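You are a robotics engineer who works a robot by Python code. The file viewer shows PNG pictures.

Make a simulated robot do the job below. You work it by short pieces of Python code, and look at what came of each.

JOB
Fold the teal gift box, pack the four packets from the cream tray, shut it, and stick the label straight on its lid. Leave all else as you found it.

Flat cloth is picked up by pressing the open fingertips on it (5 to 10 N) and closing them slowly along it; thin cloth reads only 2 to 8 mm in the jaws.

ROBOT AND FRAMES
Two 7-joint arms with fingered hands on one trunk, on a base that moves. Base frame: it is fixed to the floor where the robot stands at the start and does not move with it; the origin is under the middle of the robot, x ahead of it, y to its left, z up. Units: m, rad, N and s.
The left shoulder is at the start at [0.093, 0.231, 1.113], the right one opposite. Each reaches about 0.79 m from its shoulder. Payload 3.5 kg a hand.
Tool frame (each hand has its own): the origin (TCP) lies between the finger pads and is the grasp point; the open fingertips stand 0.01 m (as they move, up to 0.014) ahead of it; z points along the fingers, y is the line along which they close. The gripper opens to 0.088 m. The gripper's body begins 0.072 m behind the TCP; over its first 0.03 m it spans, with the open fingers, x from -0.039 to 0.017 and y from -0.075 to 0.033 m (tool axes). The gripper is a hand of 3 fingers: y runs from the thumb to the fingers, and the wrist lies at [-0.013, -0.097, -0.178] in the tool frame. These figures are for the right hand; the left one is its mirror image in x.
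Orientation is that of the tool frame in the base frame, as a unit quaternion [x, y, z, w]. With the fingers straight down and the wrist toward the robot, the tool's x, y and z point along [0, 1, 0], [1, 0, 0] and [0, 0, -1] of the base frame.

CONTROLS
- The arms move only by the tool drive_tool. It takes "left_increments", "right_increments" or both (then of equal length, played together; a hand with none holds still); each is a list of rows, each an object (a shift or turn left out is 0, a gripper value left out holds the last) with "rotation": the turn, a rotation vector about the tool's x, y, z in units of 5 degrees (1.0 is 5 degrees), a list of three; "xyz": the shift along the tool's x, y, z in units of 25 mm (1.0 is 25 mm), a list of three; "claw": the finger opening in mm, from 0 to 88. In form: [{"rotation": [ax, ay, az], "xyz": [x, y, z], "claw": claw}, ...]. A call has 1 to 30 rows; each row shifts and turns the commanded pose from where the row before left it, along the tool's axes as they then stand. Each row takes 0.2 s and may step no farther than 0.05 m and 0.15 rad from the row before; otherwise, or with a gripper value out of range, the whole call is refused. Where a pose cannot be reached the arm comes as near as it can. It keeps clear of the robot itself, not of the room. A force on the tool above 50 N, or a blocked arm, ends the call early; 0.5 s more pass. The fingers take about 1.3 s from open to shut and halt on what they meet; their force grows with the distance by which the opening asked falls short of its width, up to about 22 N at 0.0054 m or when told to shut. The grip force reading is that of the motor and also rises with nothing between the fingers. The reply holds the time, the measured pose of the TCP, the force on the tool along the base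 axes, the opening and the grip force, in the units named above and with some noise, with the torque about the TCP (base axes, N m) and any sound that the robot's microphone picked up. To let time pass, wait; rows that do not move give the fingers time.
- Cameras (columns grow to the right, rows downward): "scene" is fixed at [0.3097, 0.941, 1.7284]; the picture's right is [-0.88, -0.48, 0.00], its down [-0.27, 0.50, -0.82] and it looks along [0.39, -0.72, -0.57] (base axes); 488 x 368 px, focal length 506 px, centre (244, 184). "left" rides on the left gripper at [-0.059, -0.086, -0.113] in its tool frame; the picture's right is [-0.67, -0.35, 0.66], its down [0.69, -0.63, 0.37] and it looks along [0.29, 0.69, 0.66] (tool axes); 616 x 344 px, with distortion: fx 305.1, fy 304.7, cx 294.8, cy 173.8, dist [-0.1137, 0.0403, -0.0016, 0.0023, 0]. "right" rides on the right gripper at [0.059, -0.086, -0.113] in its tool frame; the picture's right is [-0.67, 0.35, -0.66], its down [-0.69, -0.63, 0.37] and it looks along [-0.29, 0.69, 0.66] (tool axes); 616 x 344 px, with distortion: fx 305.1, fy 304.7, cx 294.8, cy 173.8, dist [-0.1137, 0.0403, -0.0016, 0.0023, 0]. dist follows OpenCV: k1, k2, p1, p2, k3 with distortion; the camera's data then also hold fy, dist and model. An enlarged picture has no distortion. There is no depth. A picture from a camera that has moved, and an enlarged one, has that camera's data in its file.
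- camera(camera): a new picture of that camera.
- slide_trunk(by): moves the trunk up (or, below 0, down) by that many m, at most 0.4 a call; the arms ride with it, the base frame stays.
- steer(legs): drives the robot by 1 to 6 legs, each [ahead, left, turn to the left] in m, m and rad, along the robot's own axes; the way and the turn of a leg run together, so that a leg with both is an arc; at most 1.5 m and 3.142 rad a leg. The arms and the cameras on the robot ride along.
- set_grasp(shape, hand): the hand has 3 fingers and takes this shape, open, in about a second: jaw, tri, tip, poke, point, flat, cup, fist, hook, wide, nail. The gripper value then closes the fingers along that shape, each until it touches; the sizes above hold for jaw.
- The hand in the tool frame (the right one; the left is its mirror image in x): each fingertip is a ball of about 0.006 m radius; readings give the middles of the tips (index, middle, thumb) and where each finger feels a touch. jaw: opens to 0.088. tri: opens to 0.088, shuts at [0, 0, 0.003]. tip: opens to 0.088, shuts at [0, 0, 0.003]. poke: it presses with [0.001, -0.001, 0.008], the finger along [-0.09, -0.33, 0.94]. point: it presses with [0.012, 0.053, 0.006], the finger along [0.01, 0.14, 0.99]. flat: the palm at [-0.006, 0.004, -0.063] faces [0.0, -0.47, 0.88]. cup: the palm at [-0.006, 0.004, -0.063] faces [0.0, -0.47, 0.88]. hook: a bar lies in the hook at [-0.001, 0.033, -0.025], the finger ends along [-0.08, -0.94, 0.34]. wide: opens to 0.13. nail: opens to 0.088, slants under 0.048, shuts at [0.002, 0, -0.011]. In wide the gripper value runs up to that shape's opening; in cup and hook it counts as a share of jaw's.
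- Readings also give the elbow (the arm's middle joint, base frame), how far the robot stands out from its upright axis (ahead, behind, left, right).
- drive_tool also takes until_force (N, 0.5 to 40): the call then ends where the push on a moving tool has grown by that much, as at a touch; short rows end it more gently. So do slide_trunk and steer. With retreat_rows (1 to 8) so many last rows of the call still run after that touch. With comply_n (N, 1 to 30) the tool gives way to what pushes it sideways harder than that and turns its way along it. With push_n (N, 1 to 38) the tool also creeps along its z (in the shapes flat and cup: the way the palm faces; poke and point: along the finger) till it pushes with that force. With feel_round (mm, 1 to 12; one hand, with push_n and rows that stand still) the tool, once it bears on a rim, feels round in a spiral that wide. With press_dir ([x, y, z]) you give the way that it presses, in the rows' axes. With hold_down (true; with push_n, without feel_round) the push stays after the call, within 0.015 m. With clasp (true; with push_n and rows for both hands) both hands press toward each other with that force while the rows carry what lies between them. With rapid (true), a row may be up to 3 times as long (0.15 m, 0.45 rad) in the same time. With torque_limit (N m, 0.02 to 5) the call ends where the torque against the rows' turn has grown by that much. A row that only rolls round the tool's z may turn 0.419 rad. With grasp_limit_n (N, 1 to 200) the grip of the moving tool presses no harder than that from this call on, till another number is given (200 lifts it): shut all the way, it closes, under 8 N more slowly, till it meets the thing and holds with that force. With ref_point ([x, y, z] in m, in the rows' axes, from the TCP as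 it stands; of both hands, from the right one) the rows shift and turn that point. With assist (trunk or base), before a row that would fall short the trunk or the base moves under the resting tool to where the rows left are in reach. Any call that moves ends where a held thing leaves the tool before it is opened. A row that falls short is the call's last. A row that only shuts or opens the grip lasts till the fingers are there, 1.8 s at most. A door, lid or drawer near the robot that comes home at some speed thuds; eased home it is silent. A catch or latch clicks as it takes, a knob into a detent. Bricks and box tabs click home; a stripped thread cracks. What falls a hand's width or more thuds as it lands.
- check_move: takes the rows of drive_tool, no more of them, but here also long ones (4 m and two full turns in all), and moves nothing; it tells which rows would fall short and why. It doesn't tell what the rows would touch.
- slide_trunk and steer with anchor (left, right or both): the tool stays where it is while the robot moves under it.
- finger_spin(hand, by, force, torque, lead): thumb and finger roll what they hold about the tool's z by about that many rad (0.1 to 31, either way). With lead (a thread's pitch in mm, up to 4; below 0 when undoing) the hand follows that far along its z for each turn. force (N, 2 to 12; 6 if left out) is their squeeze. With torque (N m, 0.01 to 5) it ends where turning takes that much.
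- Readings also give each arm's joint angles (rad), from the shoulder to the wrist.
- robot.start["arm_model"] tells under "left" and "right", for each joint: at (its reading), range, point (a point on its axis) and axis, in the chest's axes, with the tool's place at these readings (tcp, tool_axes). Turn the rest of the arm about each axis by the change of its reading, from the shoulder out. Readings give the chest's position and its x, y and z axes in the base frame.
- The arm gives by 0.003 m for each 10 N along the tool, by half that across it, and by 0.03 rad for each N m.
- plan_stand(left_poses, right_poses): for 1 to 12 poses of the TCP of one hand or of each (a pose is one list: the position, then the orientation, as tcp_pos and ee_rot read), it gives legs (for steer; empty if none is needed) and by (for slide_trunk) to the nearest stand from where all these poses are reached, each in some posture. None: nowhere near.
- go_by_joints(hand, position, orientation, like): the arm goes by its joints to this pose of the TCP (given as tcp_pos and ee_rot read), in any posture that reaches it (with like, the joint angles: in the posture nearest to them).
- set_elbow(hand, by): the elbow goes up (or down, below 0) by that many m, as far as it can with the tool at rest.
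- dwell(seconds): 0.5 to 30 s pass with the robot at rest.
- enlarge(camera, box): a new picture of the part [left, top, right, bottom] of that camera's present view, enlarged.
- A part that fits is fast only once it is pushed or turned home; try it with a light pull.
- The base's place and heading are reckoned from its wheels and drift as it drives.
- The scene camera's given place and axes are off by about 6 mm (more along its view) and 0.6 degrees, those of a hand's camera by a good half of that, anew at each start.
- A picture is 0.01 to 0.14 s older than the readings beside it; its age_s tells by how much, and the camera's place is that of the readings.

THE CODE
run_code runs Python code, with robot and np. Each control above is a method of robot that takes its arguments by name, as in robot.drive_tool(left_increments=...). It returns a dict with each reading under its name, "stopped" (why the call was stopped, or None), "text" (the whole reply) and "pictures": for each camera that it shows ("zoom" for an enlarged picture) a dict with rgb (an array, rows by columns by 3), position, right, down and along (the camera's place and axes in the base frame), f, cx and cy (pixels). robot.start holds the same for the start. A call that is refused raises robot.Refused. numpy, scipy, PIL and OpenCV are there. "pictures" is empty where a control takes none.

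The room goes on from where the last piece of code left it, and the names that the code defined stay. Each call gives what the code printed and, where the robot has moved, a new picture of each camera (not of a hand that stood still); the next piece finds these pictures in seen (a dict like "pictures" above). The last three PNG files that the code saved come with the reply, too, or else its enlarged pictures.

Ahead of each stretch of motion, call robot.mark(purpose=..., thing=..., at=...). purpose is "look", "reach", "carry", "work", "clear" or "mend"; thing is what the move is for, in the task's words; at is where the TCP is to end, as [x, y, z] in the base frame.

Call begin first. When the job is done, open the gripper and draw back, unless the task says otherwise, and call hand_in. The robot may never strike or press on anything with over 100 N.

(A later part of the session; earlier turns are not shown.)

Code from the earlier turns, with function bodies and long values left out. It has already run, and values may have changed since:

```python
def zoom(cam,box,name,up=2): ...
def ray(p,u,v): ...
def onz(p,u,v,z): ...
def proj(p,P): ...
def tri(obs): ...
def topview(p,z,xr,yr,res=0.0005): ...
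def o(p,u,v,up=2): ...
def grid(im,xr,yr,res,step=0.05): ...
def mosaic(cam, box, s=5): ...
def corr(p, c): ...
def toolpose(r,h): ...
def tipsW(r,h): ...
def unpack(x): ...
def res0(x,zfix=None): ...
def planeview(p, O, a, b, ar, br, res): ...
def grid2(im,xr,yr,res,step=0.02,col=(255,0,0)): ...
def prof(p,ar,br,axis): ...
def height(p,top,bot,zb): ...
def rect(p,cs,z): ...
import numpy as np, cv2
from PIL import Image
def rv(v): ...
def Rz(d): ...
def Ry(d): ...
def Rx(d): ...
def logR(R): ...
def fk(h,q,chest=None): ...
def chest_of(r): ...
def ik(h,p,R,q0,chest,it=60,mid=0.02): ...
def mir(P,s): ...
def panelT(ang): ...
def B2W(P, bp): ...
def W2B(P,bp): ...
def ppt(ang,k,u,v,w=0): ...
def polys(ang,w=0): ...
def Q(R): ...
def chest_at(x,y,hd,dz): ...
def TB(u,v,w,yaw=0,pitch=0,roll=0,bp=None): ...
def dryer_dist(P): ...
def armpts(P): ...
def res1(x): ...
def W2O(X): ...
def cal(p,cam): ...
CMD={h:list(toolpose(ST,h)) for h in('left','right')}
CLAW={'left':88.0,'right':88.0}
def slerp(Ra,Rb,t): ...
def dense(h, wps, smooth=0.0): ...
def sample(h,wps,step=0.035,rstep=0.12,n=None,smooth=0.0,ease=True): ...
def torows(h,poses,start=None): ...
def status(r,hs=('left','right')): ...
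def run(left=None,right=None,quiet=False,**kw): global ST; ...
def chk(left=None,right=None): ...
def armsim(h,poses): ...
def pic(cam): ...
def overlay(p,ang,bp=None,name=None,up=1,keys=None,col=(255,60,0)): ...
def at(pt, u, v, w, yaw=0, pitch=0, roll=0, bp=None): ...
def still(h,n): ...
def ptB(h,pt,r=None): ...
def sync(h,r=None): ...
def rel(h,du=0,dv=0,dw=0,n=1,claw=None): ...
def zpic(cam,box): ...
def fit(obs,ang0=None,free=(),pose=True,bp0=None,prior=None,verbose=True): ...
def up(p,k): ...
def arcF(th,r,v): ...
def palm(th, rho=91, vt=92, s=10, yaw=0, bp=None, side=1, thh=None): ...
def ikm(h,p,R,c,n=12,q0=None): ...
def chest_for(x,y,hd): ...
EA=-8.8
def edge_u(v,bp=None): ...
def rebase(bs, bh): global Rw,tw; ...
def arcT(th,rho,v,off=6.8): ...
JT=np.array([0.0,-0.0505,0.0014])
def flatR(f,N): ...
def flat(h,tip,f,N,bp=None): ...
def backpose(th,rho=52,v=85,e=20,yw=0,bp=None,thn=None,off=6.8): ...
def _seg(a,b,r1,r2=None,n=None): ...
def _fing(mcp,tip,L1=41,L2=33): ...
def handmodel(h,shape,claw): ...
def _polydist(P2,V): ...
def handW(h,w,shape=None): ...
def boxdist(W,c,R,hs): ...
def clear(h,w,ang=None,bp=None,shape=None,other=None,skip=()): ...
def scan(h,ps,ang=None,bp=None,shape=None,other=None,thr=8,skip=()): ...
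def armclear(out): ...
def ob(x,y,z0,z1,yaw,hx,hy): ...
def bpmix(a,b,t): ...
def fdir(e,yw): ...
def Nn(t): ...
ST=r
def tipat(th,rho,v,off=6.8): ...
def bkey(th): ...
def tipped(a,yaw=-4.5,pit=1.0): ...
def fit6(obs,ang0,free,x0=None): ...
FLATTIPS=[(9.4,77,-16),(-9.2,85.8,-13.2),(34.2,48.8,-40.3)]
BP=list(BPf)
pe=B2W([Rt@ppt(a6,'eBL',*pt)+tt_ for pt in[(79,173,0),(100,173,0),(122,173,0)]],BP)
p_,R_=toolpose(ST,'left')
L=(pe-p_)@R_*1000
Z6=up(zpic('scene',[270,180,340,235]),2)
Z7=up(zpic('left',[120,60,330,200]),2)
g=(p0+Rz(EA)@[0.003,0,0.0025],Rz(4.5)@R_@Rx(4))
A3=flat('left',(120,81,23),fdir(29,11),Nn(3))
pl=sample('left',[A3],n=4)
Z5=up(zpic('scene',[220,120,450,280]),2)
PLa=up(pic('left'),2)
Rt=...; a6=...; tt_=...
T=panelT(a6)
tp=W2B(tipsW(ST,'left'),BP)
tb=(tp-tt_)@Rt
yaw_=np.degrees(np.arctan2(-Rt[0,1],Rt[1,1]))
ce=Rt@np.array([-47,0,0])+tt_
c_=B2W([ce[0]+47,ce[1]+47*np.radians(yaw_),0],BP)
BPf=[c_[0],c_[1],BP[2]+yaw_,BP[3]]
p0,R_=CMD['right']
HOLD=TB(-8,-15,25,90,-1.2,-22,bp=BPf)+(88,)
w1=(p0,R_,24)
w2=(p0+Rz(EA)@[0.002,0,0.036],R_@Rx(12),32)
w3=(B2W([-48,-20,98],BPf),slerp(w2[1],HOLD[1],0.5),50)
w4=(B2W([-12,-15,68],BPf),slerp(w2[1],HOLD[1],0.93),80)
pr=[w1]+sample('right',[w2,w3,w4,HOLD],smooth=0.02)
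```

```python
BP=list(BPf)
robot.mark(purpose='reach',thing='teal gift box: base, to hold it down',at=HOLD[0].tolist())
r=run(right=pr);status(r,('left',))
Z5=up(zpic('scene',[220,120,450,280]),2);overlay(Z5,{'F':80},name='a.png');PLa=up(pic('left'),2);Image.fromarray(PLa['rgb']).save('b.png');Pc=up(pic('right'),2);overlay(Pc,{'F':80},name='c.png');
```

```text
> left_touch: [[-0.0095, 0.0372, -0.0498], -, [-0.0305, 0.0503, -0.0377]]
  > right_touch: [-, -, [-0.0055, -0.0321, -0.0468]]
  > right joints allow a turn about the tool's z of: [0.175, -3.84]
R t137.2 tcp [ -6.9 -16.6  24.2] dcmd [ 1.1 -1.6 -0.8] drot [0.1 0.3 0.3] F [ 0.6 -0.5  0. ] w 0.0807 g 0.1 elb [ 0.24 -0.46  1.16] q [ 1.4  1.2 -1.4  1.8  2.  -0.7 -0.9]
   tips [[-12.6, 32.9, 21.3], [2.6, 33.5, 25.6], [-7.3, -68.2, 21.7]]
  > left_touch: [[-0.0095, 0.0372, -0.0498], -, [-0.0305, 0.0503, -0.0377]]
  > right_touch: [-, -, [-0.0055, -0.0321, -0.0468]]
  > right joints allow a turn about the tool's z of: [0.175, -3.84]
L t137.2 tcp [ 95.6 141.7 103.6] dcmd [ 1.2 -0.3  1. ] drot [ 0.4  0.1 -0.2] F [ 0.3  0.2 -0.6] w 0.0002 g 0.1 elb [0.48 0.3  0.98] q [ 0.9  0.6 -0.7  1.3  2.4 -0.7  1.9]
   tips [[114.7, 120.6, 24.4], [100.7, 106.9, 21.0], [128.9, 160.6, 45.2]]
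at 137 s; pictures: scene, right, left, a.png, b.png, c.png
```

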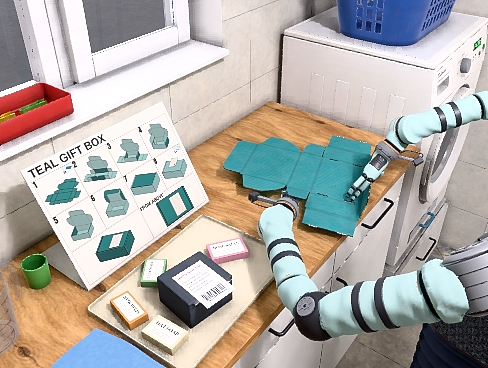

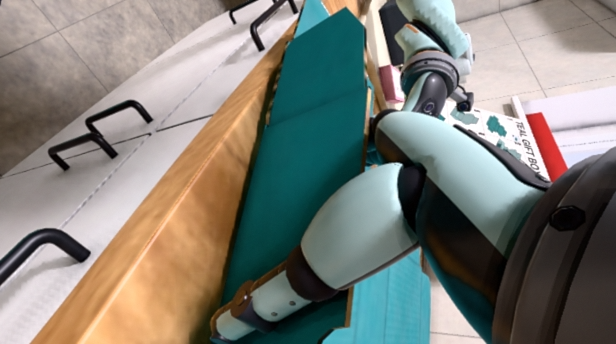

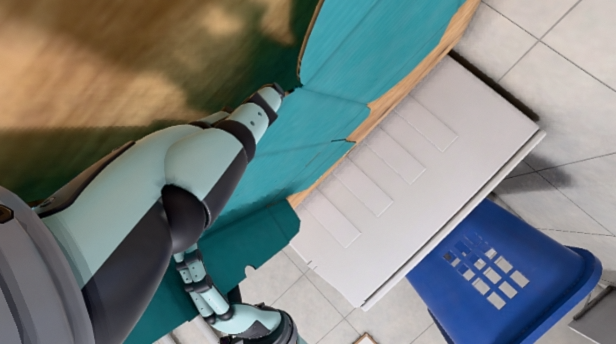

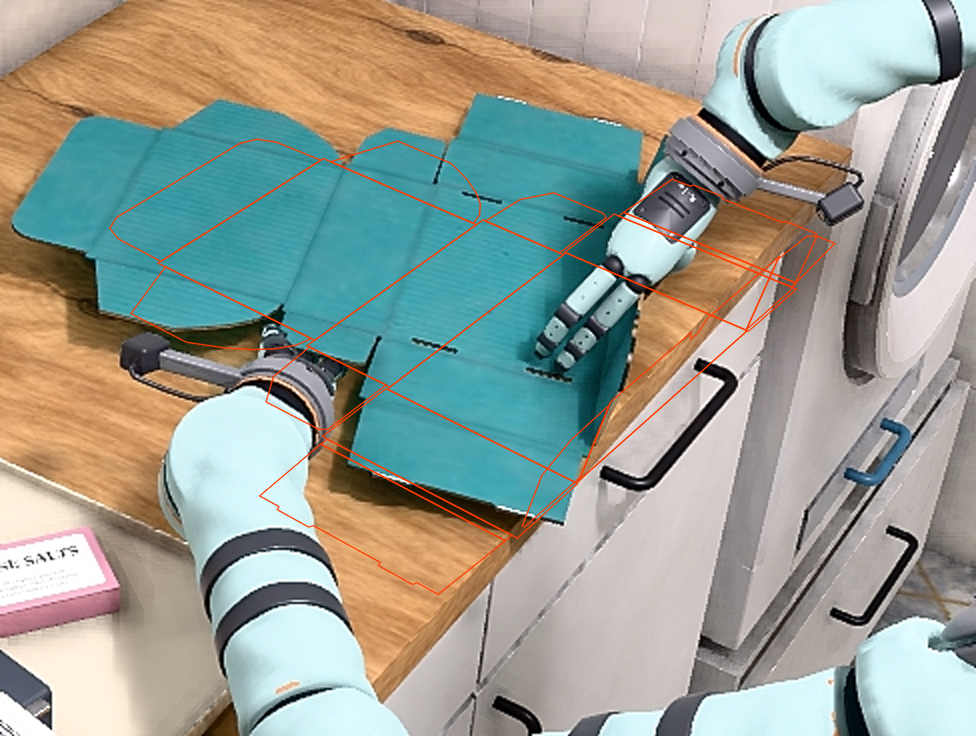

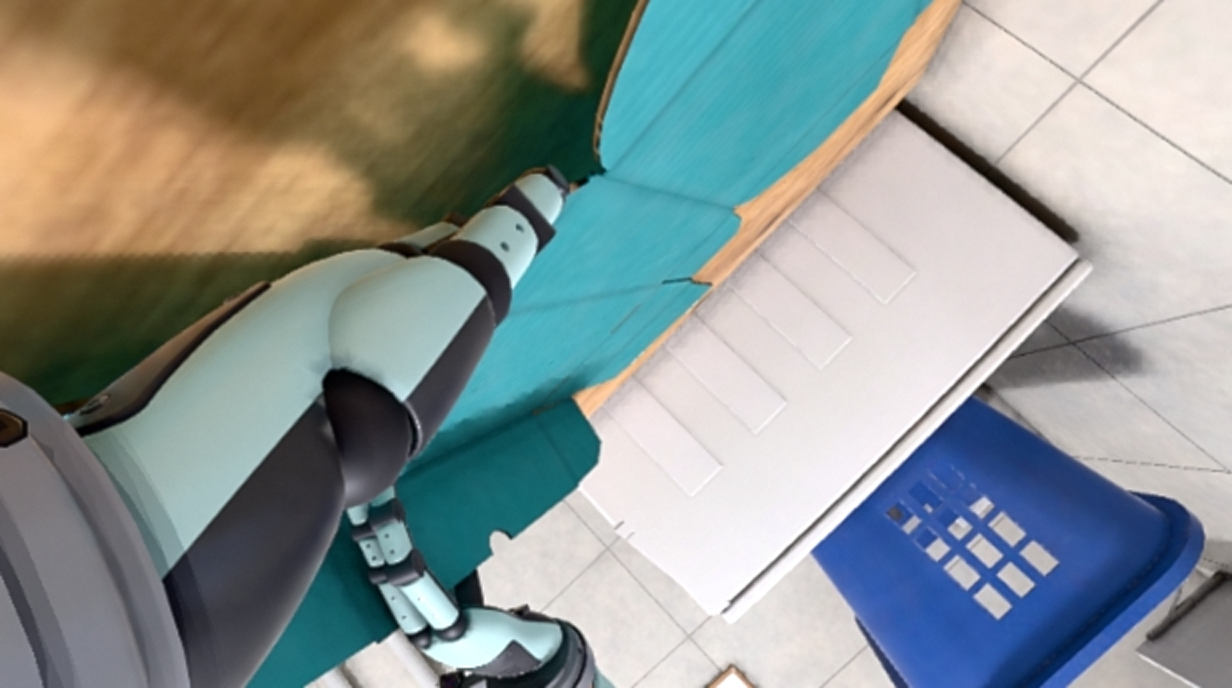

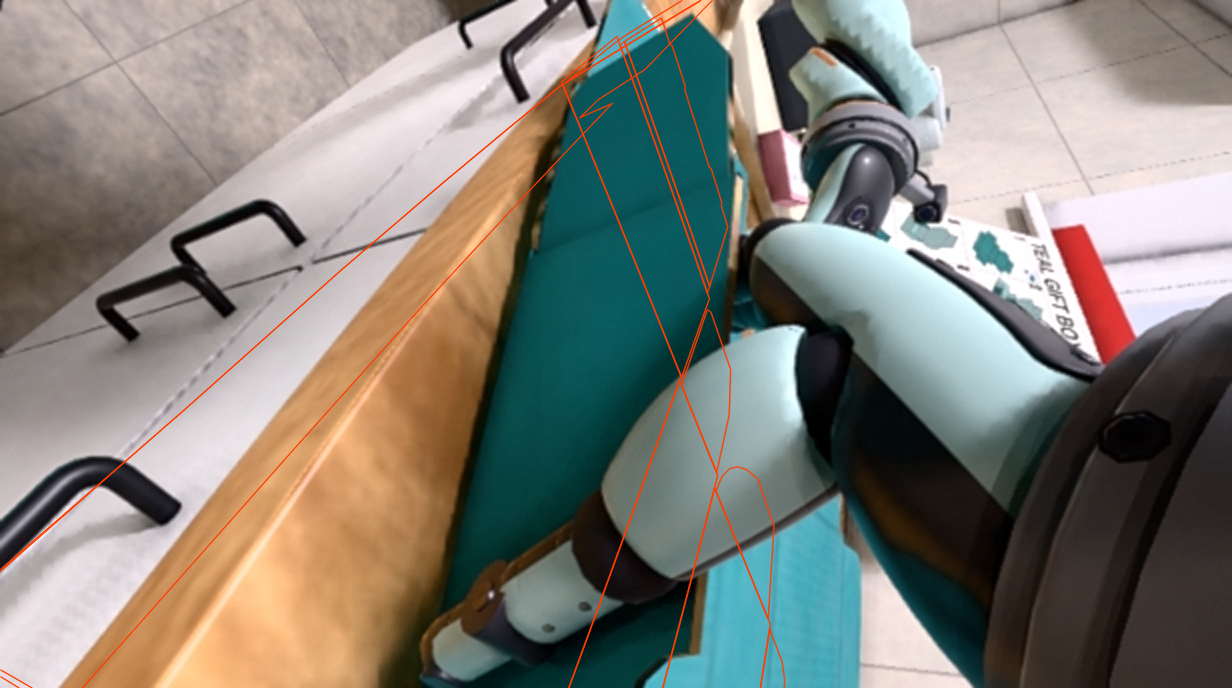

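```python
(Rt,tt_),a6=fit6([(Z5,'iL',(-66,250,.8),564,521),(Z5,'iL',(66,250,.8),348,461),(Z5,'iR',(66,-250,.8),478,93),(Z5,'iR',(-66,-250,.8),642,132),(Z5,'base',(38,102.3,.8),434,345),(Z5,'base',(-38,102.3,.8),550,374),(Z5,'base',(38,-102.3,.8),482,198),(Z5,'lid',(253,-157,.8),219,100),(Z5,'lid',(253,157,.8),99,310),(Z5,'eBL',(75,169,.8),366,362),(Z5,'B',(122,-173,.8),389,128),(PLa,'B',(140,98,.8),604,173),(PLa,'B',(140,-98,.8),735,208),(PLa,'F',(-140,-10,0),512,536),(PLa,'F',(-140,106,0),379,642),(Pc,'F',(-140,-10,0),697,652)],{'F':80},('F','B','lid','eBL','oL','oR'))
T=panelT(a6)
for h in('left','right'):
    tp=W2B(tipsW(ST,h),BP);tb=(tp-tt_)@Rt;print(h,'tips in base frame',tb.round(0).tolist())
for k,pt in[('eBL',(79,173,0)),('B',(113,106,0)),('B',(140,106,0)),('base',(71.6,109,0)),('base',(-71.6,109,0)),('base',(-71.6,-109,0)),('base',(71.6,-109,0)),('iL',(66,250,0)),('iL',(-66,250,0)),('wL',(203,157,0)),('wL',(165,134,0)),('tuck',(342,0,0))]: print(k,pt,(Rt@ppt(a6,k,*pt)+tt_).round(0))
```

```text
[ 65.3 -26.5  14.7  24.5   8.2   2.   15.6  -6.4   5.   17.8   3.1   3.8] res [ 0.3  2.3  0.1 -2.1  0.2 -2.6  1.6  3.2 -0.7  2.8 -2.1  6.2 -0.6  1.1 -1.4 -1.1 -2.4  0.5 -2.5 -0.4 -1.7  2.  -1.4  2.3 -1.7  3.7  1.9  2.3 -1.2  2.7  3.2
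 11.5]
left tips in base frame [[106.0, 113.0, -10.0], [87.0, 107.0, -10.0], [138.0, 144.0, 6.0]]
right tips in base frame [[-45.0, 87.0, 10.0], [-30.0, 81.0, 13.0], [-81.0, -7.0, 19.0]]
eBL (79, 173, 0) [ 65. 159.  52.]
B (113, 106, 0) [123. 116.  30.]
B (140, 106, 0) [148. 128.  31.]
base (71.6, 109, 0) [ 84. 102.  29.]
base (-71.6, 109, 0) [-45.  43.   8.]
base (-71.6, -109, 0) [  46. -155.    1.]
base (71.6, -109, 0) [175. -96.  21.]
iL (66, 250, 0) [ 19. 227.  40.]
iL (-66, 250, 0) [-100.  172.   21.]
wL (203, 157, 0) [183. 200.  40.]
wL (165, 134, 0) [158. 163.  35.]
tuck (342, 0, 0) [374. 115.  51.]
at 137 s; pictures: none, as the robot has not moved
```

```python
OB=[(Z5,'iL',(-66,250,.8),564,521),(Z5,'iL',(66,250,.8),348,461),(Z5,'iR',(66,-250,.8),478,93),(Z5,'iR',(-66,-250,.8),642,132),(Z5,'base',(38,102.3,.8),434,345),(Z5,'base',(-38,102.3,.8),550,374),(Z5,'base',(38,-102.3,.8),482,198),(Z5,'lid',(253,-157,.8),219,100),(Z5,'lid',(253,157,.8),99,310),(Z5,'eBL',(75,169,.8),366,362),(Z5,'B',(122,-173,.8),389,128),(PLa,'B',(140,98,.8),604,173),(PLa,'B',(140,-98,.8),735,208),(PLa,'F',(-140,-10,0),512,536),(PLa,'F',(-140,106,0),379,642)]
(Rt,tt_),a6=fit6(OB,{'F':80},('F','B','lid','eBL','oL','oR'))
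(Rt,tt_),a6=fit6(OB[:13],{'F':80},('B','lid','eBL','oL','oR'))
for uv in[(512,536),(379,642)]:
    print([proj(PLa,B2W(Rt@ppt({'F':F},'F',-140,vv,0)+tt_,BP)).round(0).tolist() for F in(80,95) for vv in(-10,10,106)])
    break
print([proj(Pc,B2W(Rt@ppt({'F':F},'F',-140,vv,0)+tt_,BP)).round(0).tolist() for F in(80,95) for vv in(-10,10,106)])
for h in('left','right'):
    tp=W2B(tipsW(ST,h),BP);tb=(tp-tt_)@Rt;print(h,'tips in base frame',tb.round(0).tolist())
```

```text
[ 71.8 -39.    9.7  24.7   5.8   2.    1.   -1.7   0.9  16.2   0.6   2.7] res [ 0.1 -0.2  0.4  0.3 -1.  -0.3  0.6  0.3  0.4  0.3 -1.   0.8 -0.3 -0.6  0.1 -0.1  0.6  0.2 -0.6 -0.1 -0.8  0.3  1.3  0.3 -1.6  0.7 -0.2  1.5  0.7 -1.2]
[ 71.9 -39.2   9.8  24.7   5.6   1.9  -1.5   0.9  16.2   0.6   2.5] res [ 0.1 -0.4  0.3  0.5 -1.  -0.1  0.7  0.1  0.4  0.2 -0.9  0.6 -0.2 -0.8  0.2 -0.2  0.7  0.3 -0.7 -0.1 -0.7  0.2  1.3  0.2 -1.6  0.7]
[[[511.0, 539.0]], [[493.0, 553.0]], [[380.0, 640.0]], [[529.0, 526.0]], [[512.0, 540.0]], [[399.0, 626.0]]]
[[[648.0, 831.0]], [[667.0, 684.0]], [[721.0, 191.0]], [[706.0, 817.0]], [[719.0, 688.0]], [[756.0, 237.0]]]
left tips in base frame [[107.0, 127.0, -0.0], [88.0, 121.0, -1.0], [138.0, 158.0, 17.0]]
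right tips in base frame [[-45.0, 101.0, 13.0], [-31.0, 96.0, 16.0], [-83.0, 7.0, 20.0]]
at 137 s; pictures: none, as the robot has not moved
```

```python
yaw_=np.degrees(np.arctan2(-Rt[0,1],Rt[1,1]));ce=Rt@np.array([-71.6,0,0])+tt_+Rz(yaw_)@[71.6,0,0]
c_=B2W([ce[0],ce[1],0],BP);BP=[c_[0],c_[1],BP[2]+yaw_,BP[3]];print(BP,[round(edge_u(v),1) for v in(250,100,0,-106,-250)])
sync('right');sync('left');p0,R_=CMD['right']
H1=TB(-55,-5,20,90,-1.2,-4)+(88,)
w2=(p0+Rz(BP[2])@[-0.010,0,0.066],slerp(R_,H1[1],0.15),88)
w3=(B2W([-54,0,90],BP),slerp(R_,H1[1],0.85),88)
w4=(B2W([-54,-4,60],BP),H1[1],88)
pr=sample('right',[w2,w3,w4,H1],smooth=0.012,step=0.028)
chk(right=pr);armsim('right',pr);scan('right',pr,{'F':77,'B':10},other=handW('left',(*CMD['left'],88)),thr=12)
for i in(0,1,2,3,4,5): print(i,W2B(pr[i][0]+pr[i][1]@JT,BP).round(0))
```

```text
[np.float64(0.6347136539064059), np.float64(-0.28137109499555846), np.float64(11.054263400128011), np.float64(0.8806445960604489)] [np.float64(-36.0), np.float64(-90.2), np.float64(-126.3), np.float64(-164.6), np.float64(-216.6)]
9 rows; every row is in reach
right fingertips at the last pose, as now bent (base frame): [[0.566, -0.248, 0.9], [0.581, -0.244, 0.9], [0.59, -0.346, 0.899]]
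right max err 0.000 end q [ 1.3  0.8 -1.2  1.   2.7 -1.8 -1.2] elbow [ 0.32 -0.41  1.11] dryer 0.223
right near: thumb-F -5@1, index-F 9@8, thumb-base 10@8, index-base 11@8, thumb-counter 12@8, middle-base 12@8, thenar-F 12@0
0 [-84.   7.  38.]
1 [-87.   6.  64.]
2 [-87.   0.  87.]
3 [-77. -17.  89.]
4 [-67. -34.  88.]
5 [-57. -50.  83.]
at 137 s; pictures: scene
```

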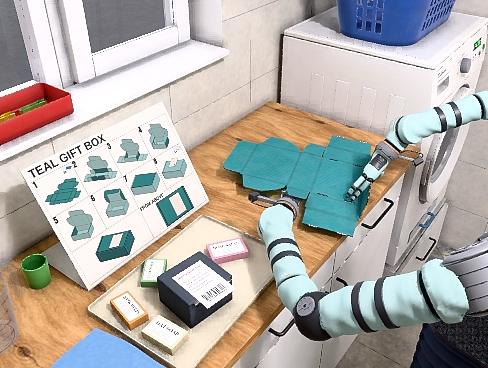

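```python
w2=(p0+Rz(BP[2])@[-0.025,0,0.068],slerp(R_,H1[1],0.12),88)
w3=(B2W([-56,0,92],BP),slerp(R_,H1[1],0.85),88)
pr=sample('right',[w2,w3,w4,H1],smooth=0.012,step=0.026)
scan('right',pr,{'F':75,'B':10},other=handW('left',(*CMD['left'],88)),thr=12);chk(right=pr)
robot.mark(purpose='mend',thing='teal gift box: base, to hold it down',at=H1[0].tolist())
r=run(right=pr)
Z5=up(zpic('scene',[220,120,450,280]),2);overlay(Z5,{'F':80},name='a.png');Pc=up(pic('right'),2);overlay(Pc,{'F':80},name='c.png');
```

```text
right near: thumb-F -2@0, index-F 9@9, thumb-base 10@9, thenar-F 11@0, index-base 11@9, thumb-counter 12@9, middle-base 12@9
10 rows; every row is in reach
right fingertips at the last pose, as now bent (base frame): [[0.566, -0.247, 0.9], [0.581, -0.244, 0.9], [0.59, -0.346, 0.899]]
  > left_touch: [[-0.009, 0.0397, -0.0475], -, -]
  > right_touch: [-, -, [0.0062, -0.0517, 0.0027]]
  > right joints allow a turn about the tool's z of: [1.222, -2.967]
R t139.9 tcp [-53.7  -3.3  21.4] dcmd [1.3 1.7 1.4] drot [ 0.   0.1 -0.1] F [ 0.5 -0.8  1. ] w 0.0847 g 0.0 elb [ 0.31 -0.41  1.11] q [ 1.3  0.8 -1.1  1.   2.6 -1.8 -1.2]
   tips [[-58.1, 45.7, 19.6], [-44.3, 46.8, 19.9], [-53.4, -54.7, 19.4]]
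at 140 s; pictures: scene, right, left, a.png, c.png
```

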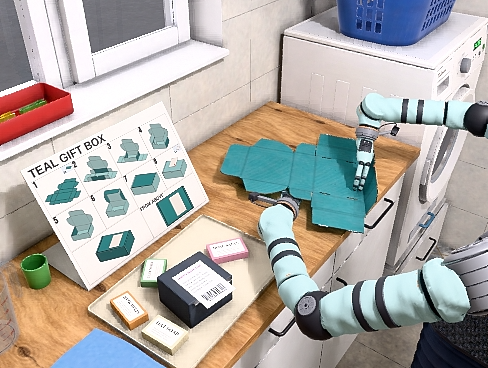

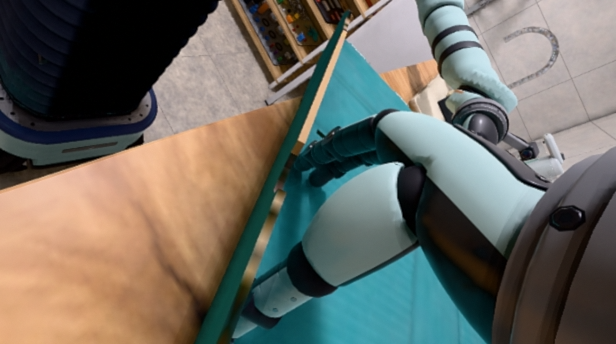

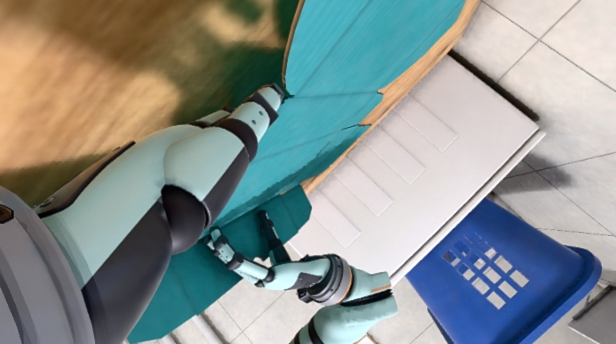

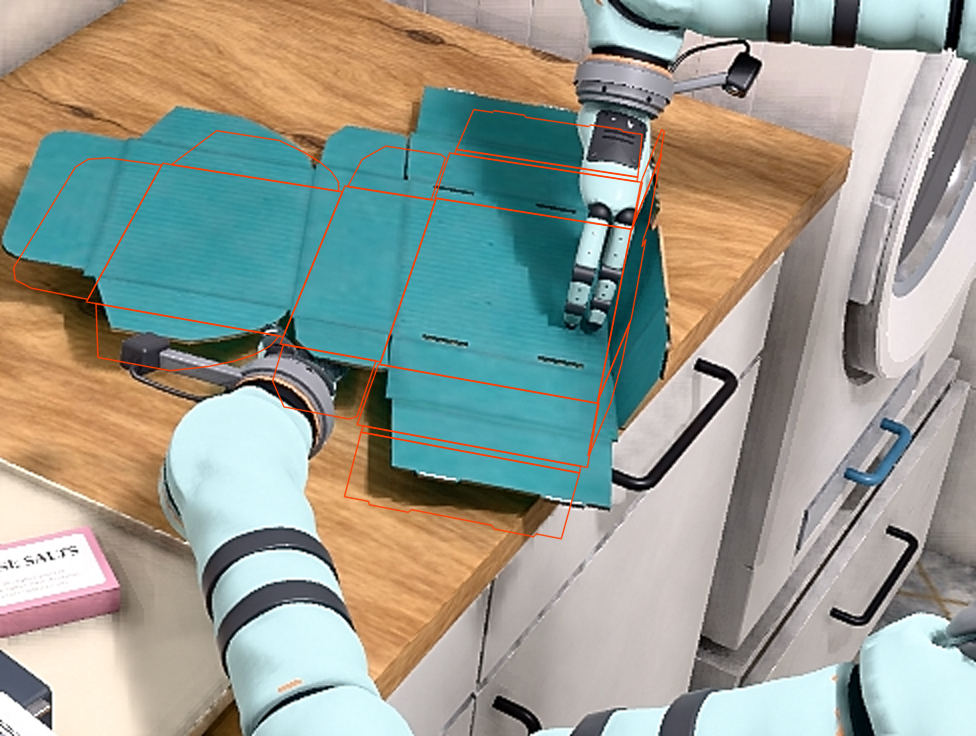

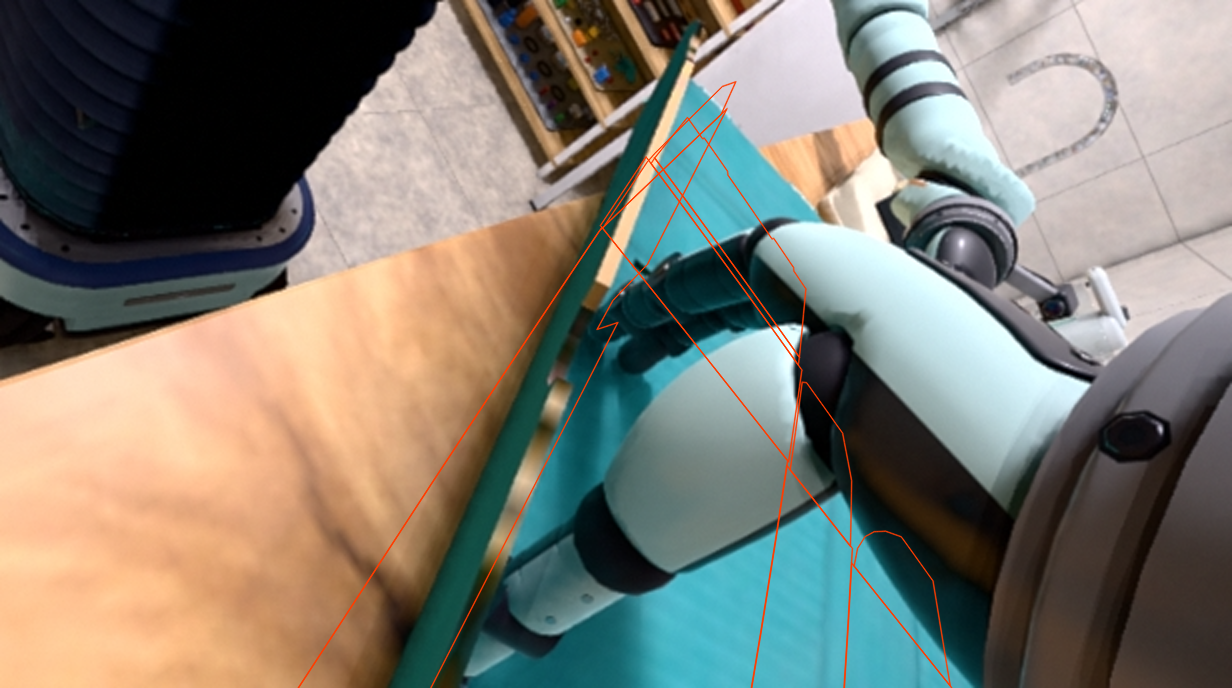

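```python
PLa=up(pic('left'),2);Image.fromarray(PLa['rgb']).save('b.png')
OB=[(Z5,'iL',(-66,250,.8),610,506),(Z5,'iL',(66,250,.8),392,466),(Z5,'iR',(66,-250,.8),425,86),(Z5,'base',(38,102.3,.8),445,340),(Z5,'base',(-38,102.3,.8),560,361),(Z5,'base',(38,-102.3,.8),454,189),(Z5,'base',(-38,-102.3,.8),556,208),(Z5,'lid',(253,-157,.8),177,107),(Z5,'lid',(253,157,.8),112,326),(Z5,'B',(122,-173,.8),347,126),(PLa,'B',(140,98,.8),574,192),(PLa,'B',(140,-98,.8),757,183),(Pc,'F',(-140,10,0),596,284),(Pc,'F',(-140,-10,0),560,382)]
(Rt,tt_),a6=fit6(OB,{'F':80},('F','B','lid','oL','oR'))
for h in('left','right'):
    tp=W2B(tipsW(ST,h),BP);tb=(tp-tt_)@Rt;print(h,'tips in base frame',tb.round(0).tolist())
for k,pt in[('eBL',(79,173,0)),('B',(113,106,0)),('B',(140,106,0)),('base',(71.6,109,0)),('base',(-71.6,109,0)),('base',(-71.6,-109,0)),('base',(71.6,-109,0)),('iL',(66,250,0)),('iL',(-66,250,0)),('wL',(203,157,0)),('wL',(165,134,0)),('tuck',(342,0,0))]: print(k,pt,(Rt@ppt(a6,k,*pt)+tt_).round(0))
```

```text
[ 7.3 -5.3 13.7  7.6  6.1  2.1 -7.4 -2.9  3.9  0.3  2.1] res [ 0.8  0.6  0.2 -0.3 -0.4 -0.1  0.2  0.4  0.3  0.6 -0.4 -0.3  0.1 -0.7 -0.4 -1.2 -0.3  1.2 -0.3  0.7  3.7 -0.2 -2.9  0.3  0.   0.7  0.2 -1. ]
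left tips in base frame [[117.0, 117.0, -6.0], [97.0, 115.0, -10.0], [151.0, 143.0, 8.0]]
right tips in base frame [[-57.0, 60.0, 10.0], [-43.0, 59.0, 9.0], [-66.0, -40.0, 14.0]]
eBL (79, 173, 0) [ 62. 176.  28.]
B (113, 106, 0) [105. 114.  27.]
B (140, 106, 0) [131. 118.  29.]
base (71.6, 109, 0) [ 63. 112.  25.]
base (-71.6, 109, 0) [-78.  93.  10.]
base (-71.6, -109, 0) [ -49. -123.    2.]
base (71.6, -109, 0) [  93. -104.   17.]
iL (66, 250, 0) [ 38. 251.  31.]
iL (-66, 250, 0) [-92. 234.  17.]
wL (203, 157, 0) [186. 177.  39.]
wL (165, 134, 0) [152. 149.  33.]
tuck (342, 0, 0) [344.  39.  50.]
at 140 s; pictures: b.png
```

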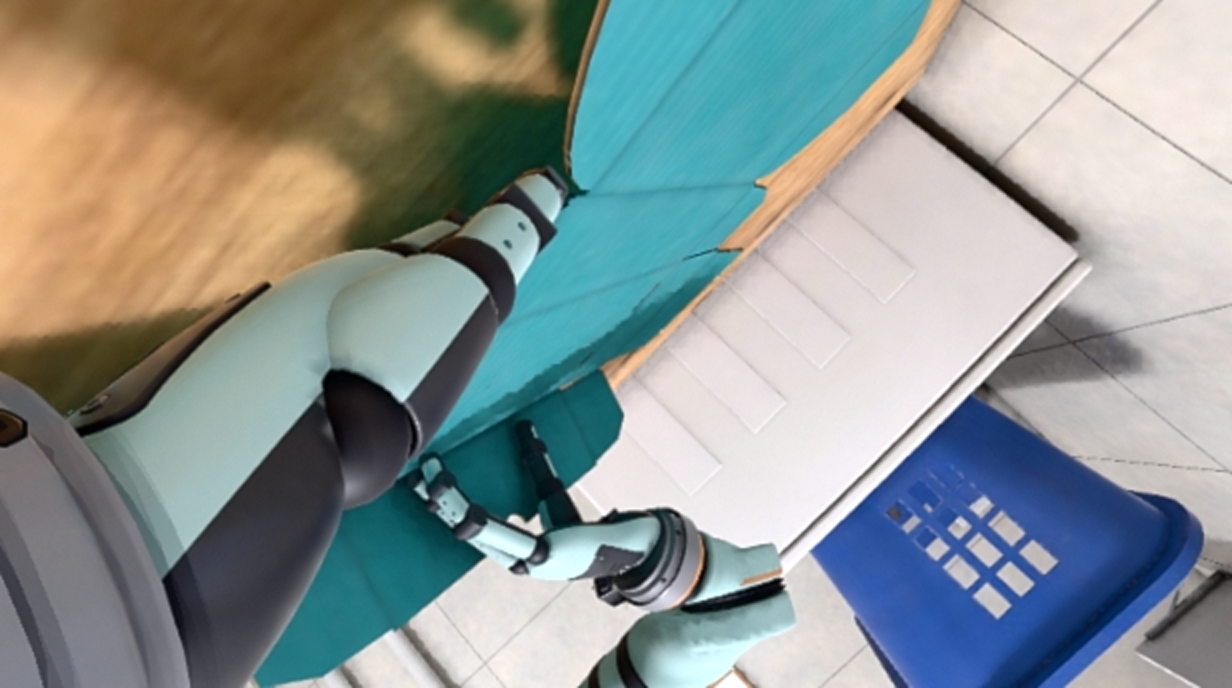

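```python
def flatpose(Rt,tt_,upiv=-71.6):
    yaw_=np.degrees(np.arctan2(-Rt[0,1],Rt[1,1]));ce=Rt@np.array([upiv,0,0])+tt_-Rz(yaw_)@[upiv,0,0]
    c_=B2W([ce[0],ce[1],0],BP);return [c_[0],c_[1],BP[2]+yaw_,BP[3]]
BP=flatpose(Rt,tt_);print(BP)
sync('right');sync('left')
H1=TB(-53,8,13,85,-1.2,-5)+(88,)
pr=sample('right',[H1],n=3)
chk(right=pr)
robot.mark(purpose='work',thing='teal gift box: hold the base down',at=H1[0].tolist())
r=run(right=pr,quiet=True)
r=run(right=still('right',6),push_n=8,hold_down=True);status(r,('left',))
Z5=up(zpic('scene',[220,120,450,280]),2);overlay(Z5,{'F':80},name='a.png');PLa=up(pic('left'),2);Image.fromarray(PLa['rgb']).save('b.png')
```

```text
[np.float64(0.6432162441384632), np.float64(-0.284820479966069), np.float64(18.83095814315848), np.float64(0.8806445960604489)]
3 rows; every row is in reach
right fingertips at the last pose, as now bent (base frame): [[0.573, -0.248, 0.891], [0.586, -0.243, 0.892], [0.602, -0.343, 0.891]]
  > left_mean force: [0.7, 0.3, -1.74]
  > left_touch: [[-0.0099, 0.0778, -0.0171], -, -]
  > right_mean force: [-1.38, -1.28, 7.01]
  > right_still pressing with: 8
  > right_touch: [-, [-0.0121, 0.0527, 0.009], -]
  > right joints allow a turn about the tool's z of: [1.222, -2.793]
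R t142.5 tcp [-54.5   7.9  12.6] dcmd [-1.5 -0.1 -0.4] drot [ 0.7 -0.4  0.2] F [-2.5 -0.2  8.5] w 0.0836 g 0.1 elb [ 0.32 -0.4   1.11] q [ 1.3  0.8 -1.1  0.9  2.6 -1.8 -1.2]
   tips [[-54.7, 57.1, 11.1], [-40.6, 56.7, 11.7], [-58.9, -41.6, 10.9]]
  > left_mean force: [0.7, 0.3, -1.74]
  > left_touch: [[-0.0099, 0.0778, -0.0171], -, -]
  > right_mean force: [-1.38, -1.28, 7.01]
  > right_still pressing with: 8
  > right_touch: [-, [-0.0121, 0.0527, 0.009], -]
  > right joints allow a turn about the tool's z of: [1.222, -2.793]
L t142.5 tcp [110.2 145.7 103.6] dcmd [-0.3  0.3 -0.2] drot [0.2 0.  0. ] F [ 0.4  0.9 -1.9] w 0.0 g 0.0 elb [0.48 0.3  0.98] q [ 0.9  0.6 -0.7  1.3  2.4 -0.7  1.9]
   tips [[116.8, 116.9, 24.0], [96.9, 115.1, 18.4], [148.7, 142.6, 42.9]]
at 143 s; pictures: scene, right, a.png, b.png
```

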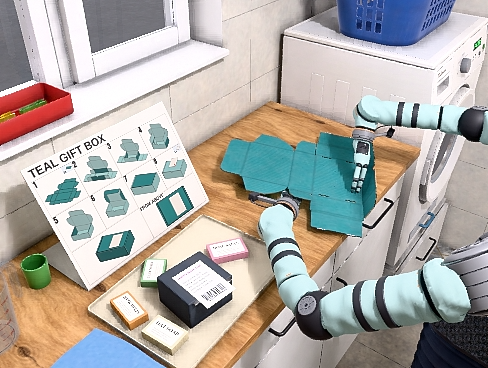

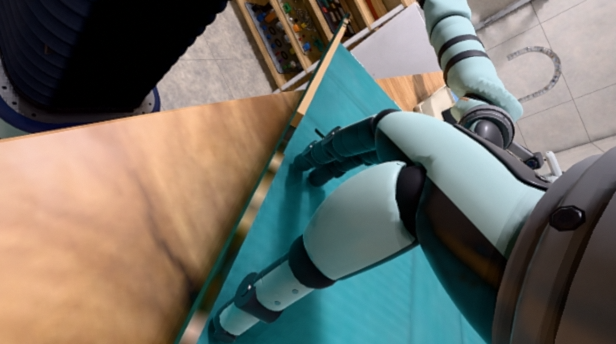

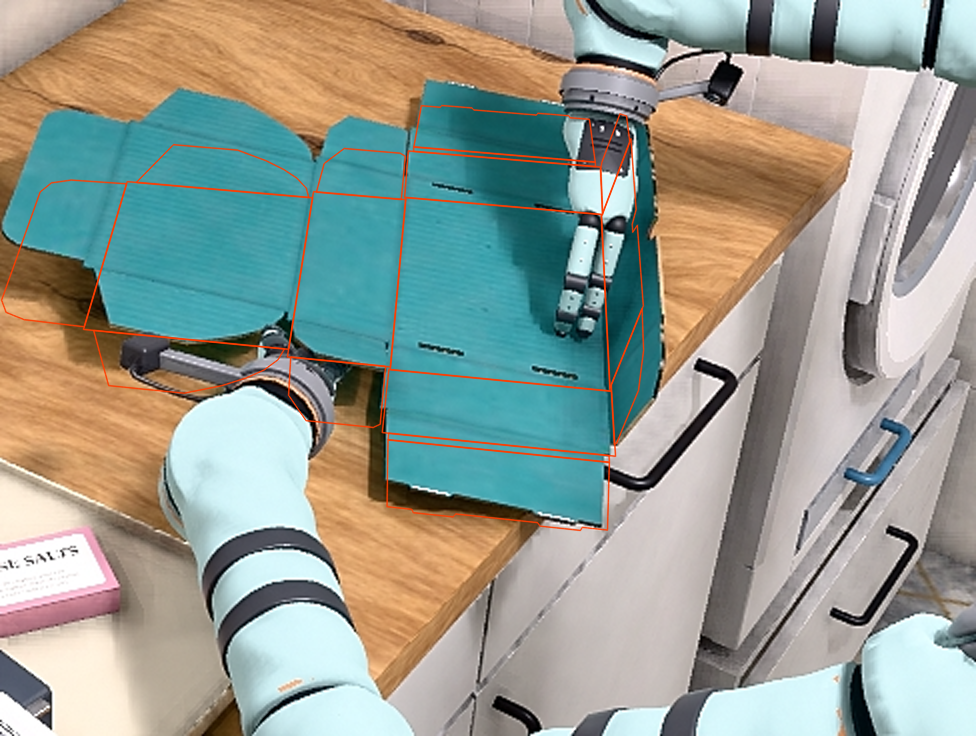

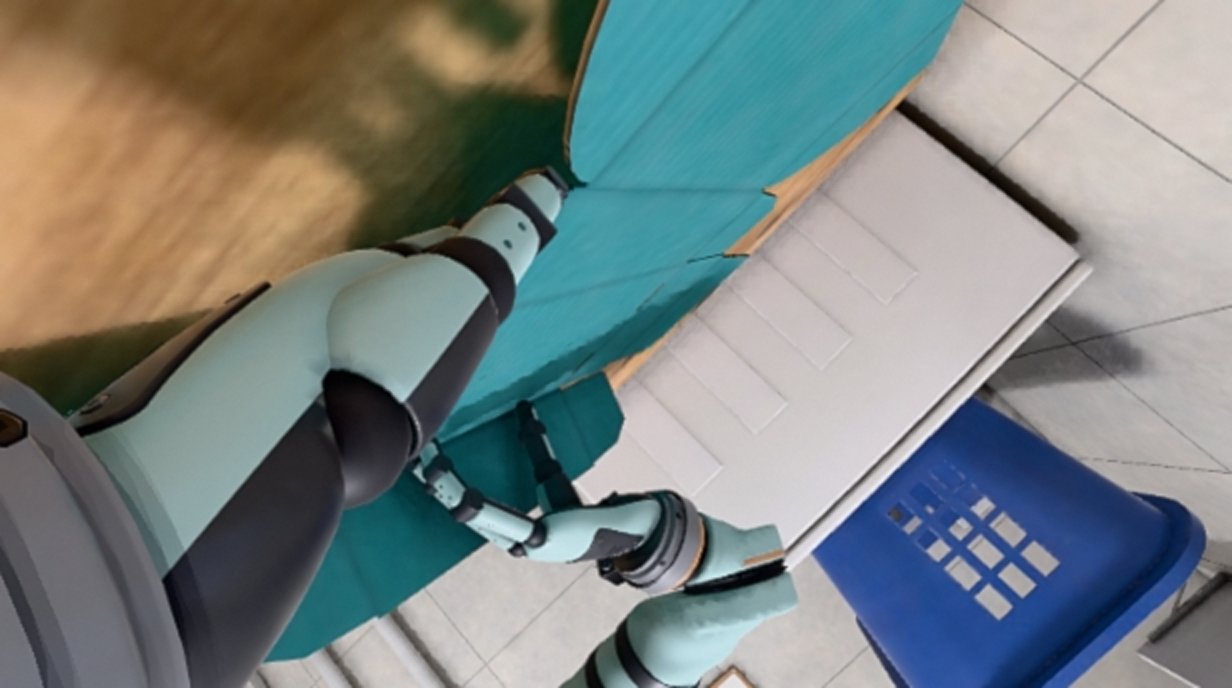

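```python
sync('left')
A4=flat('left',(112,108,17),fdir(30,2),Nn(0));A5=flat('left',(114,90,17),fdir(30,10),Nn(-3))
pl=sample('left',[A4,A5],step=0.012,rstep=0.07,smooth=0.008)
chk(left=pl);armclear(armsim('left',pl));scan('left',pl,None,thr=15)
for w in pl[::2]+[pl[-1]]: print(W2B(w[0]+np.array(FLATTIPS)/1000*[-1,1,1]@w[1].T,BP).round(0).tolist())
robot.mark(purpose='reach',thing='teal gift box back wall',at=A5[0].tolist())
r=run(left=pl+pl[-1:]*2);status(r,('right',))
Z5=up(zpic('scene',[220,120,450,280]),2);overlay(Z5,{'F':80},name='a.png');PLa=up(pic('left'),2);Image.fromarray(PLa['rgb']).save('b.png')
```

```text
8 rows; every row is in reach
left fingertips at the last pose, as now bent (base frame): [[0.734, -0.146, 0.896], [0.721, -0.162, 0.893], [0.738, -0.104, 0.913]]
left max err 0.000 end q [ 1.1  0.7 -1.3  1.5  2.2  0.4  2. ] elbow [0.52 0.3  1.05] dryer 0.678
  arm clearance {'counter': (30, 5), 'tray': (16, 3), 'pink': (42, 0)}
left near: middle-counter 12@7, index-counter 12@7
[[117.0, 115.0, 30.0], [98.0, 113.0, 23.0], [149.0, 145.0, 41.0]]
[[124.0, 115.0, 26.0], [105.0, 110.0, 20.0], [152.0, 149.0, 38.0]]
[[129.0, 113.0, 23.0], [111.0, 105.0, 18.0], [153.0, 150.0, 34.0]]
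[[131.0, 103.0, 22.0], [114.0, 93.0, 17.0], [150.0, 143.0, 32.0]]
[[131.0, 101.0, 22.0], [114.0, 90.0, 17.0], [149.0, 141.0, 32.0]]
  > left_mean force: [-0.24, 1.65, -1.7]
  > left_touch: [[-0.0097, 0.0771, -0.0163], [0.0101, 0.0805, -0.0185], -]
  > right_mean force: [0.35, -1.3, 7.89]
  > right_still pressing with: 8
  > right_touch: [-, [-0.0082, 0.0523, 0.0095], [-0.0003, -0.0494, 0.0078]]
  > left joints allow a turn about the tool's z of: [2.269, -1.571]
L t145.1 tcp [119.  126.6  94.5] dcmd [-1.1  0.4 -1.8] drot [-0.2 -0.3  0. ] F [-0.1  1.1 -2.2] w 0.0806 g 0.0 elb [0.52 0.31 1.04] q [ 1.1  0.7 -1.3  1.5  2.2  0.4  2. ]
   tips [[130.3, 103.0, 15.3], [113.0, 91.7, 10.1], [148.5, 140.3, 30.4]]
  > left_mean force: [-0.24, 1.65, -1.7]
  > left_touch: [[-0.0097, 0.0771, -0.0163], [0.0101, 0.0805, -0.0185], -]
  > right_mean force: [0.35, -1.3, 7.89]
  > right_still pressing with: 8
  > right_touch: [-, [-0.0082, 0.0523, 0.0095], [-0.0003, -0.0494, 0.0078]]
  > left joints allow a turn about the tool's z of: [2.269, -1.571]
R t145.1 tcp [-53.8   8.6  12.3] dcmd [ 0.6  0.6 -0.3] drot [-0.   0.2 -0.1] F [ 0.6 -2.2  9.8] w 0.0831 g 0.1 elb [ 0.32 -0.4   1.1 ] q [ 1.3  0.8 -1.1  0.9  2.6 -1.8 -1.2]
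   tips [[-53.9, 57.7, 10.9], [-40.3, 55.9, 10.9], [-58.4, -41.0, 10.6]]
at 145 s; pictures: scene, left, a.png, b.png
```

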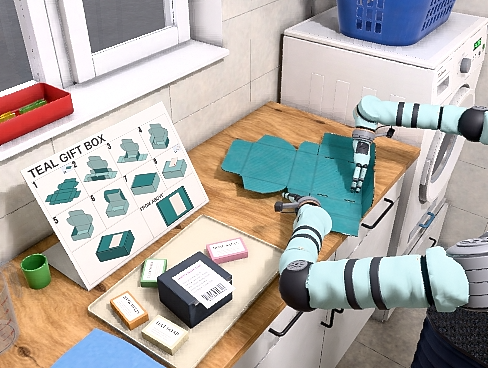

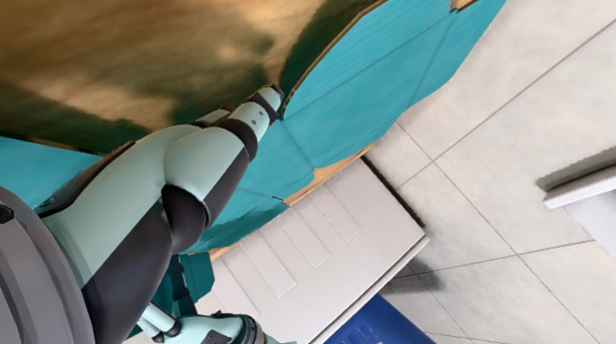

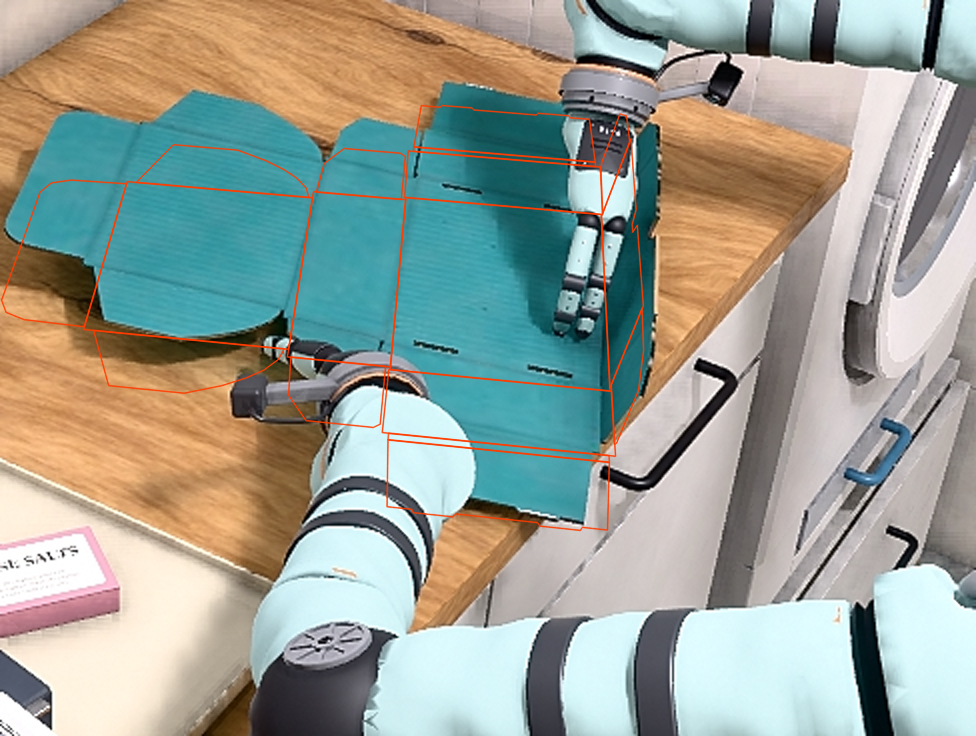

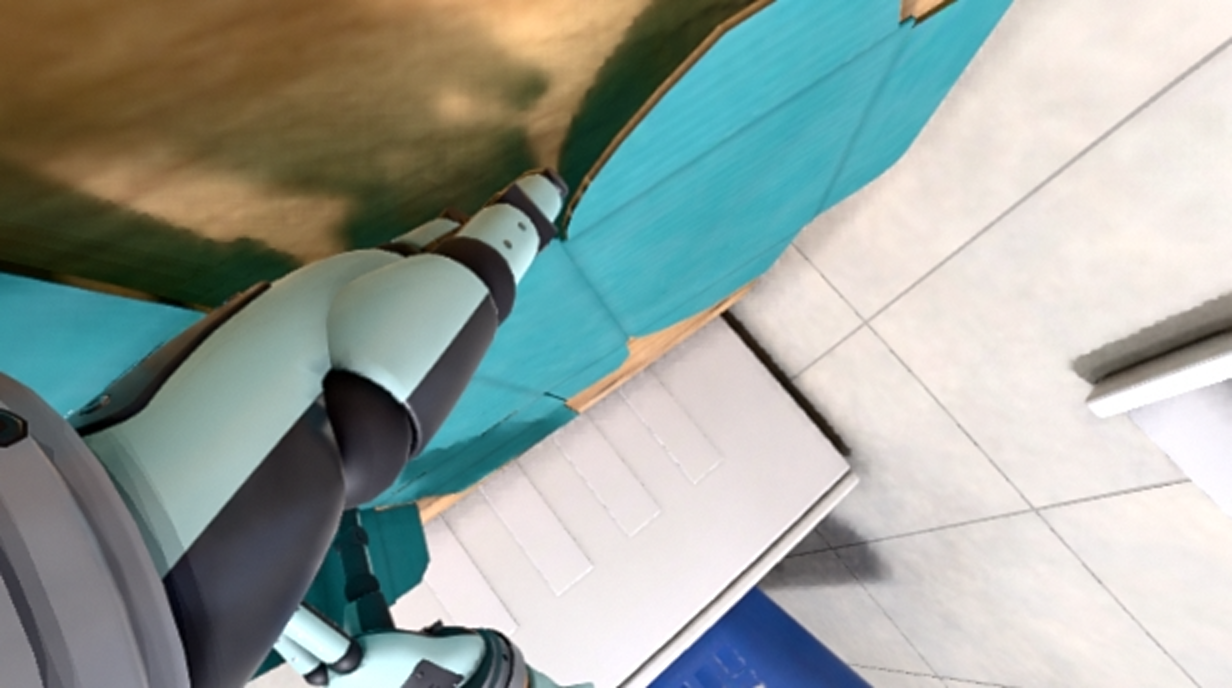

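```python
robot.mark(purpose='work',thing='teal gift box: hold the base down',at=CMD['right'][0].tolist())
r=run(right=still('right',8),push_n=18,hold_down=True);status(r,('left',))
Z5=up(zpic('scene',[220,120,450,280]),2);Image.fromarray(Z5['rgb']).save('a.png');PLa=up(pic('left'),2);Image.fromarray(PLa['rgb']).save('b.png')
```

```text
> left_mean force: [0.63, 0.98, -2.92]
  > left_touch: [-, [0.0103, 0.0817, -0.0201], -]
  > right_mean force: [0.95, -4.5, 16.6]
  > right_still pressing with: 18
  > right_touch: [-, [-0.0068, 0.0513, 0.0092], [0.0002, -0.0501, 0.0063]]
  > right joints allow a turn about the tool's z of: [1.222, -2.793]
R t147.2 tcp [-53.    8.6  11.8] dcmd [ 1.5  0.7 -0.8] drot [ 0.5 -0.1 -0.2] F [-1.8 -6.7 17.5] w 0.0796 g 0.0 elb [ 0.33 -0.39  1.1 ] q [ 1.3  0.8 -1.1  0.9  2.6 -1.8 -1.2]
   tips [[-53.0, 57.7, 10.7], [-38.5, 57.5, 11.7], [-57.8, -42.9, 9.1]]
  > left_mean force: [0.63, 0.98, -2.92]
  > left_touch: [-, [0.0103, 0.0817, -0.0201], -]
  > right_mean force: [0.95, -4.5, 16.6]
  > right_still pressing with: 18
  > right_touch: [-, [-0.0068, 0.0513, 0.0092], [0.0002, -0.0501, 0.0063]]
  > right joints allow a turn about the tool's z of: [1.222, -2.793]
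L t147.2 tcp [118.6 126.8  94.2] dcmd [-1.5  0.7 -2.1] drot [-0.1 -0.2  0.3] F [ 0.2  1.3 -3.8] w 0.0 g 0.1 elb [0.52 0.31 1.04] q [ 1.1  0.7 -1.3  1.5  2.2  0.4  2. ]
   tips [[129.9, 103.7, 13.9], [112.5, 92.5, 8.9], [148.0, 140.8, 30.2]]
at 149 s; pictures: scene, right, left, a.png, b.png
```

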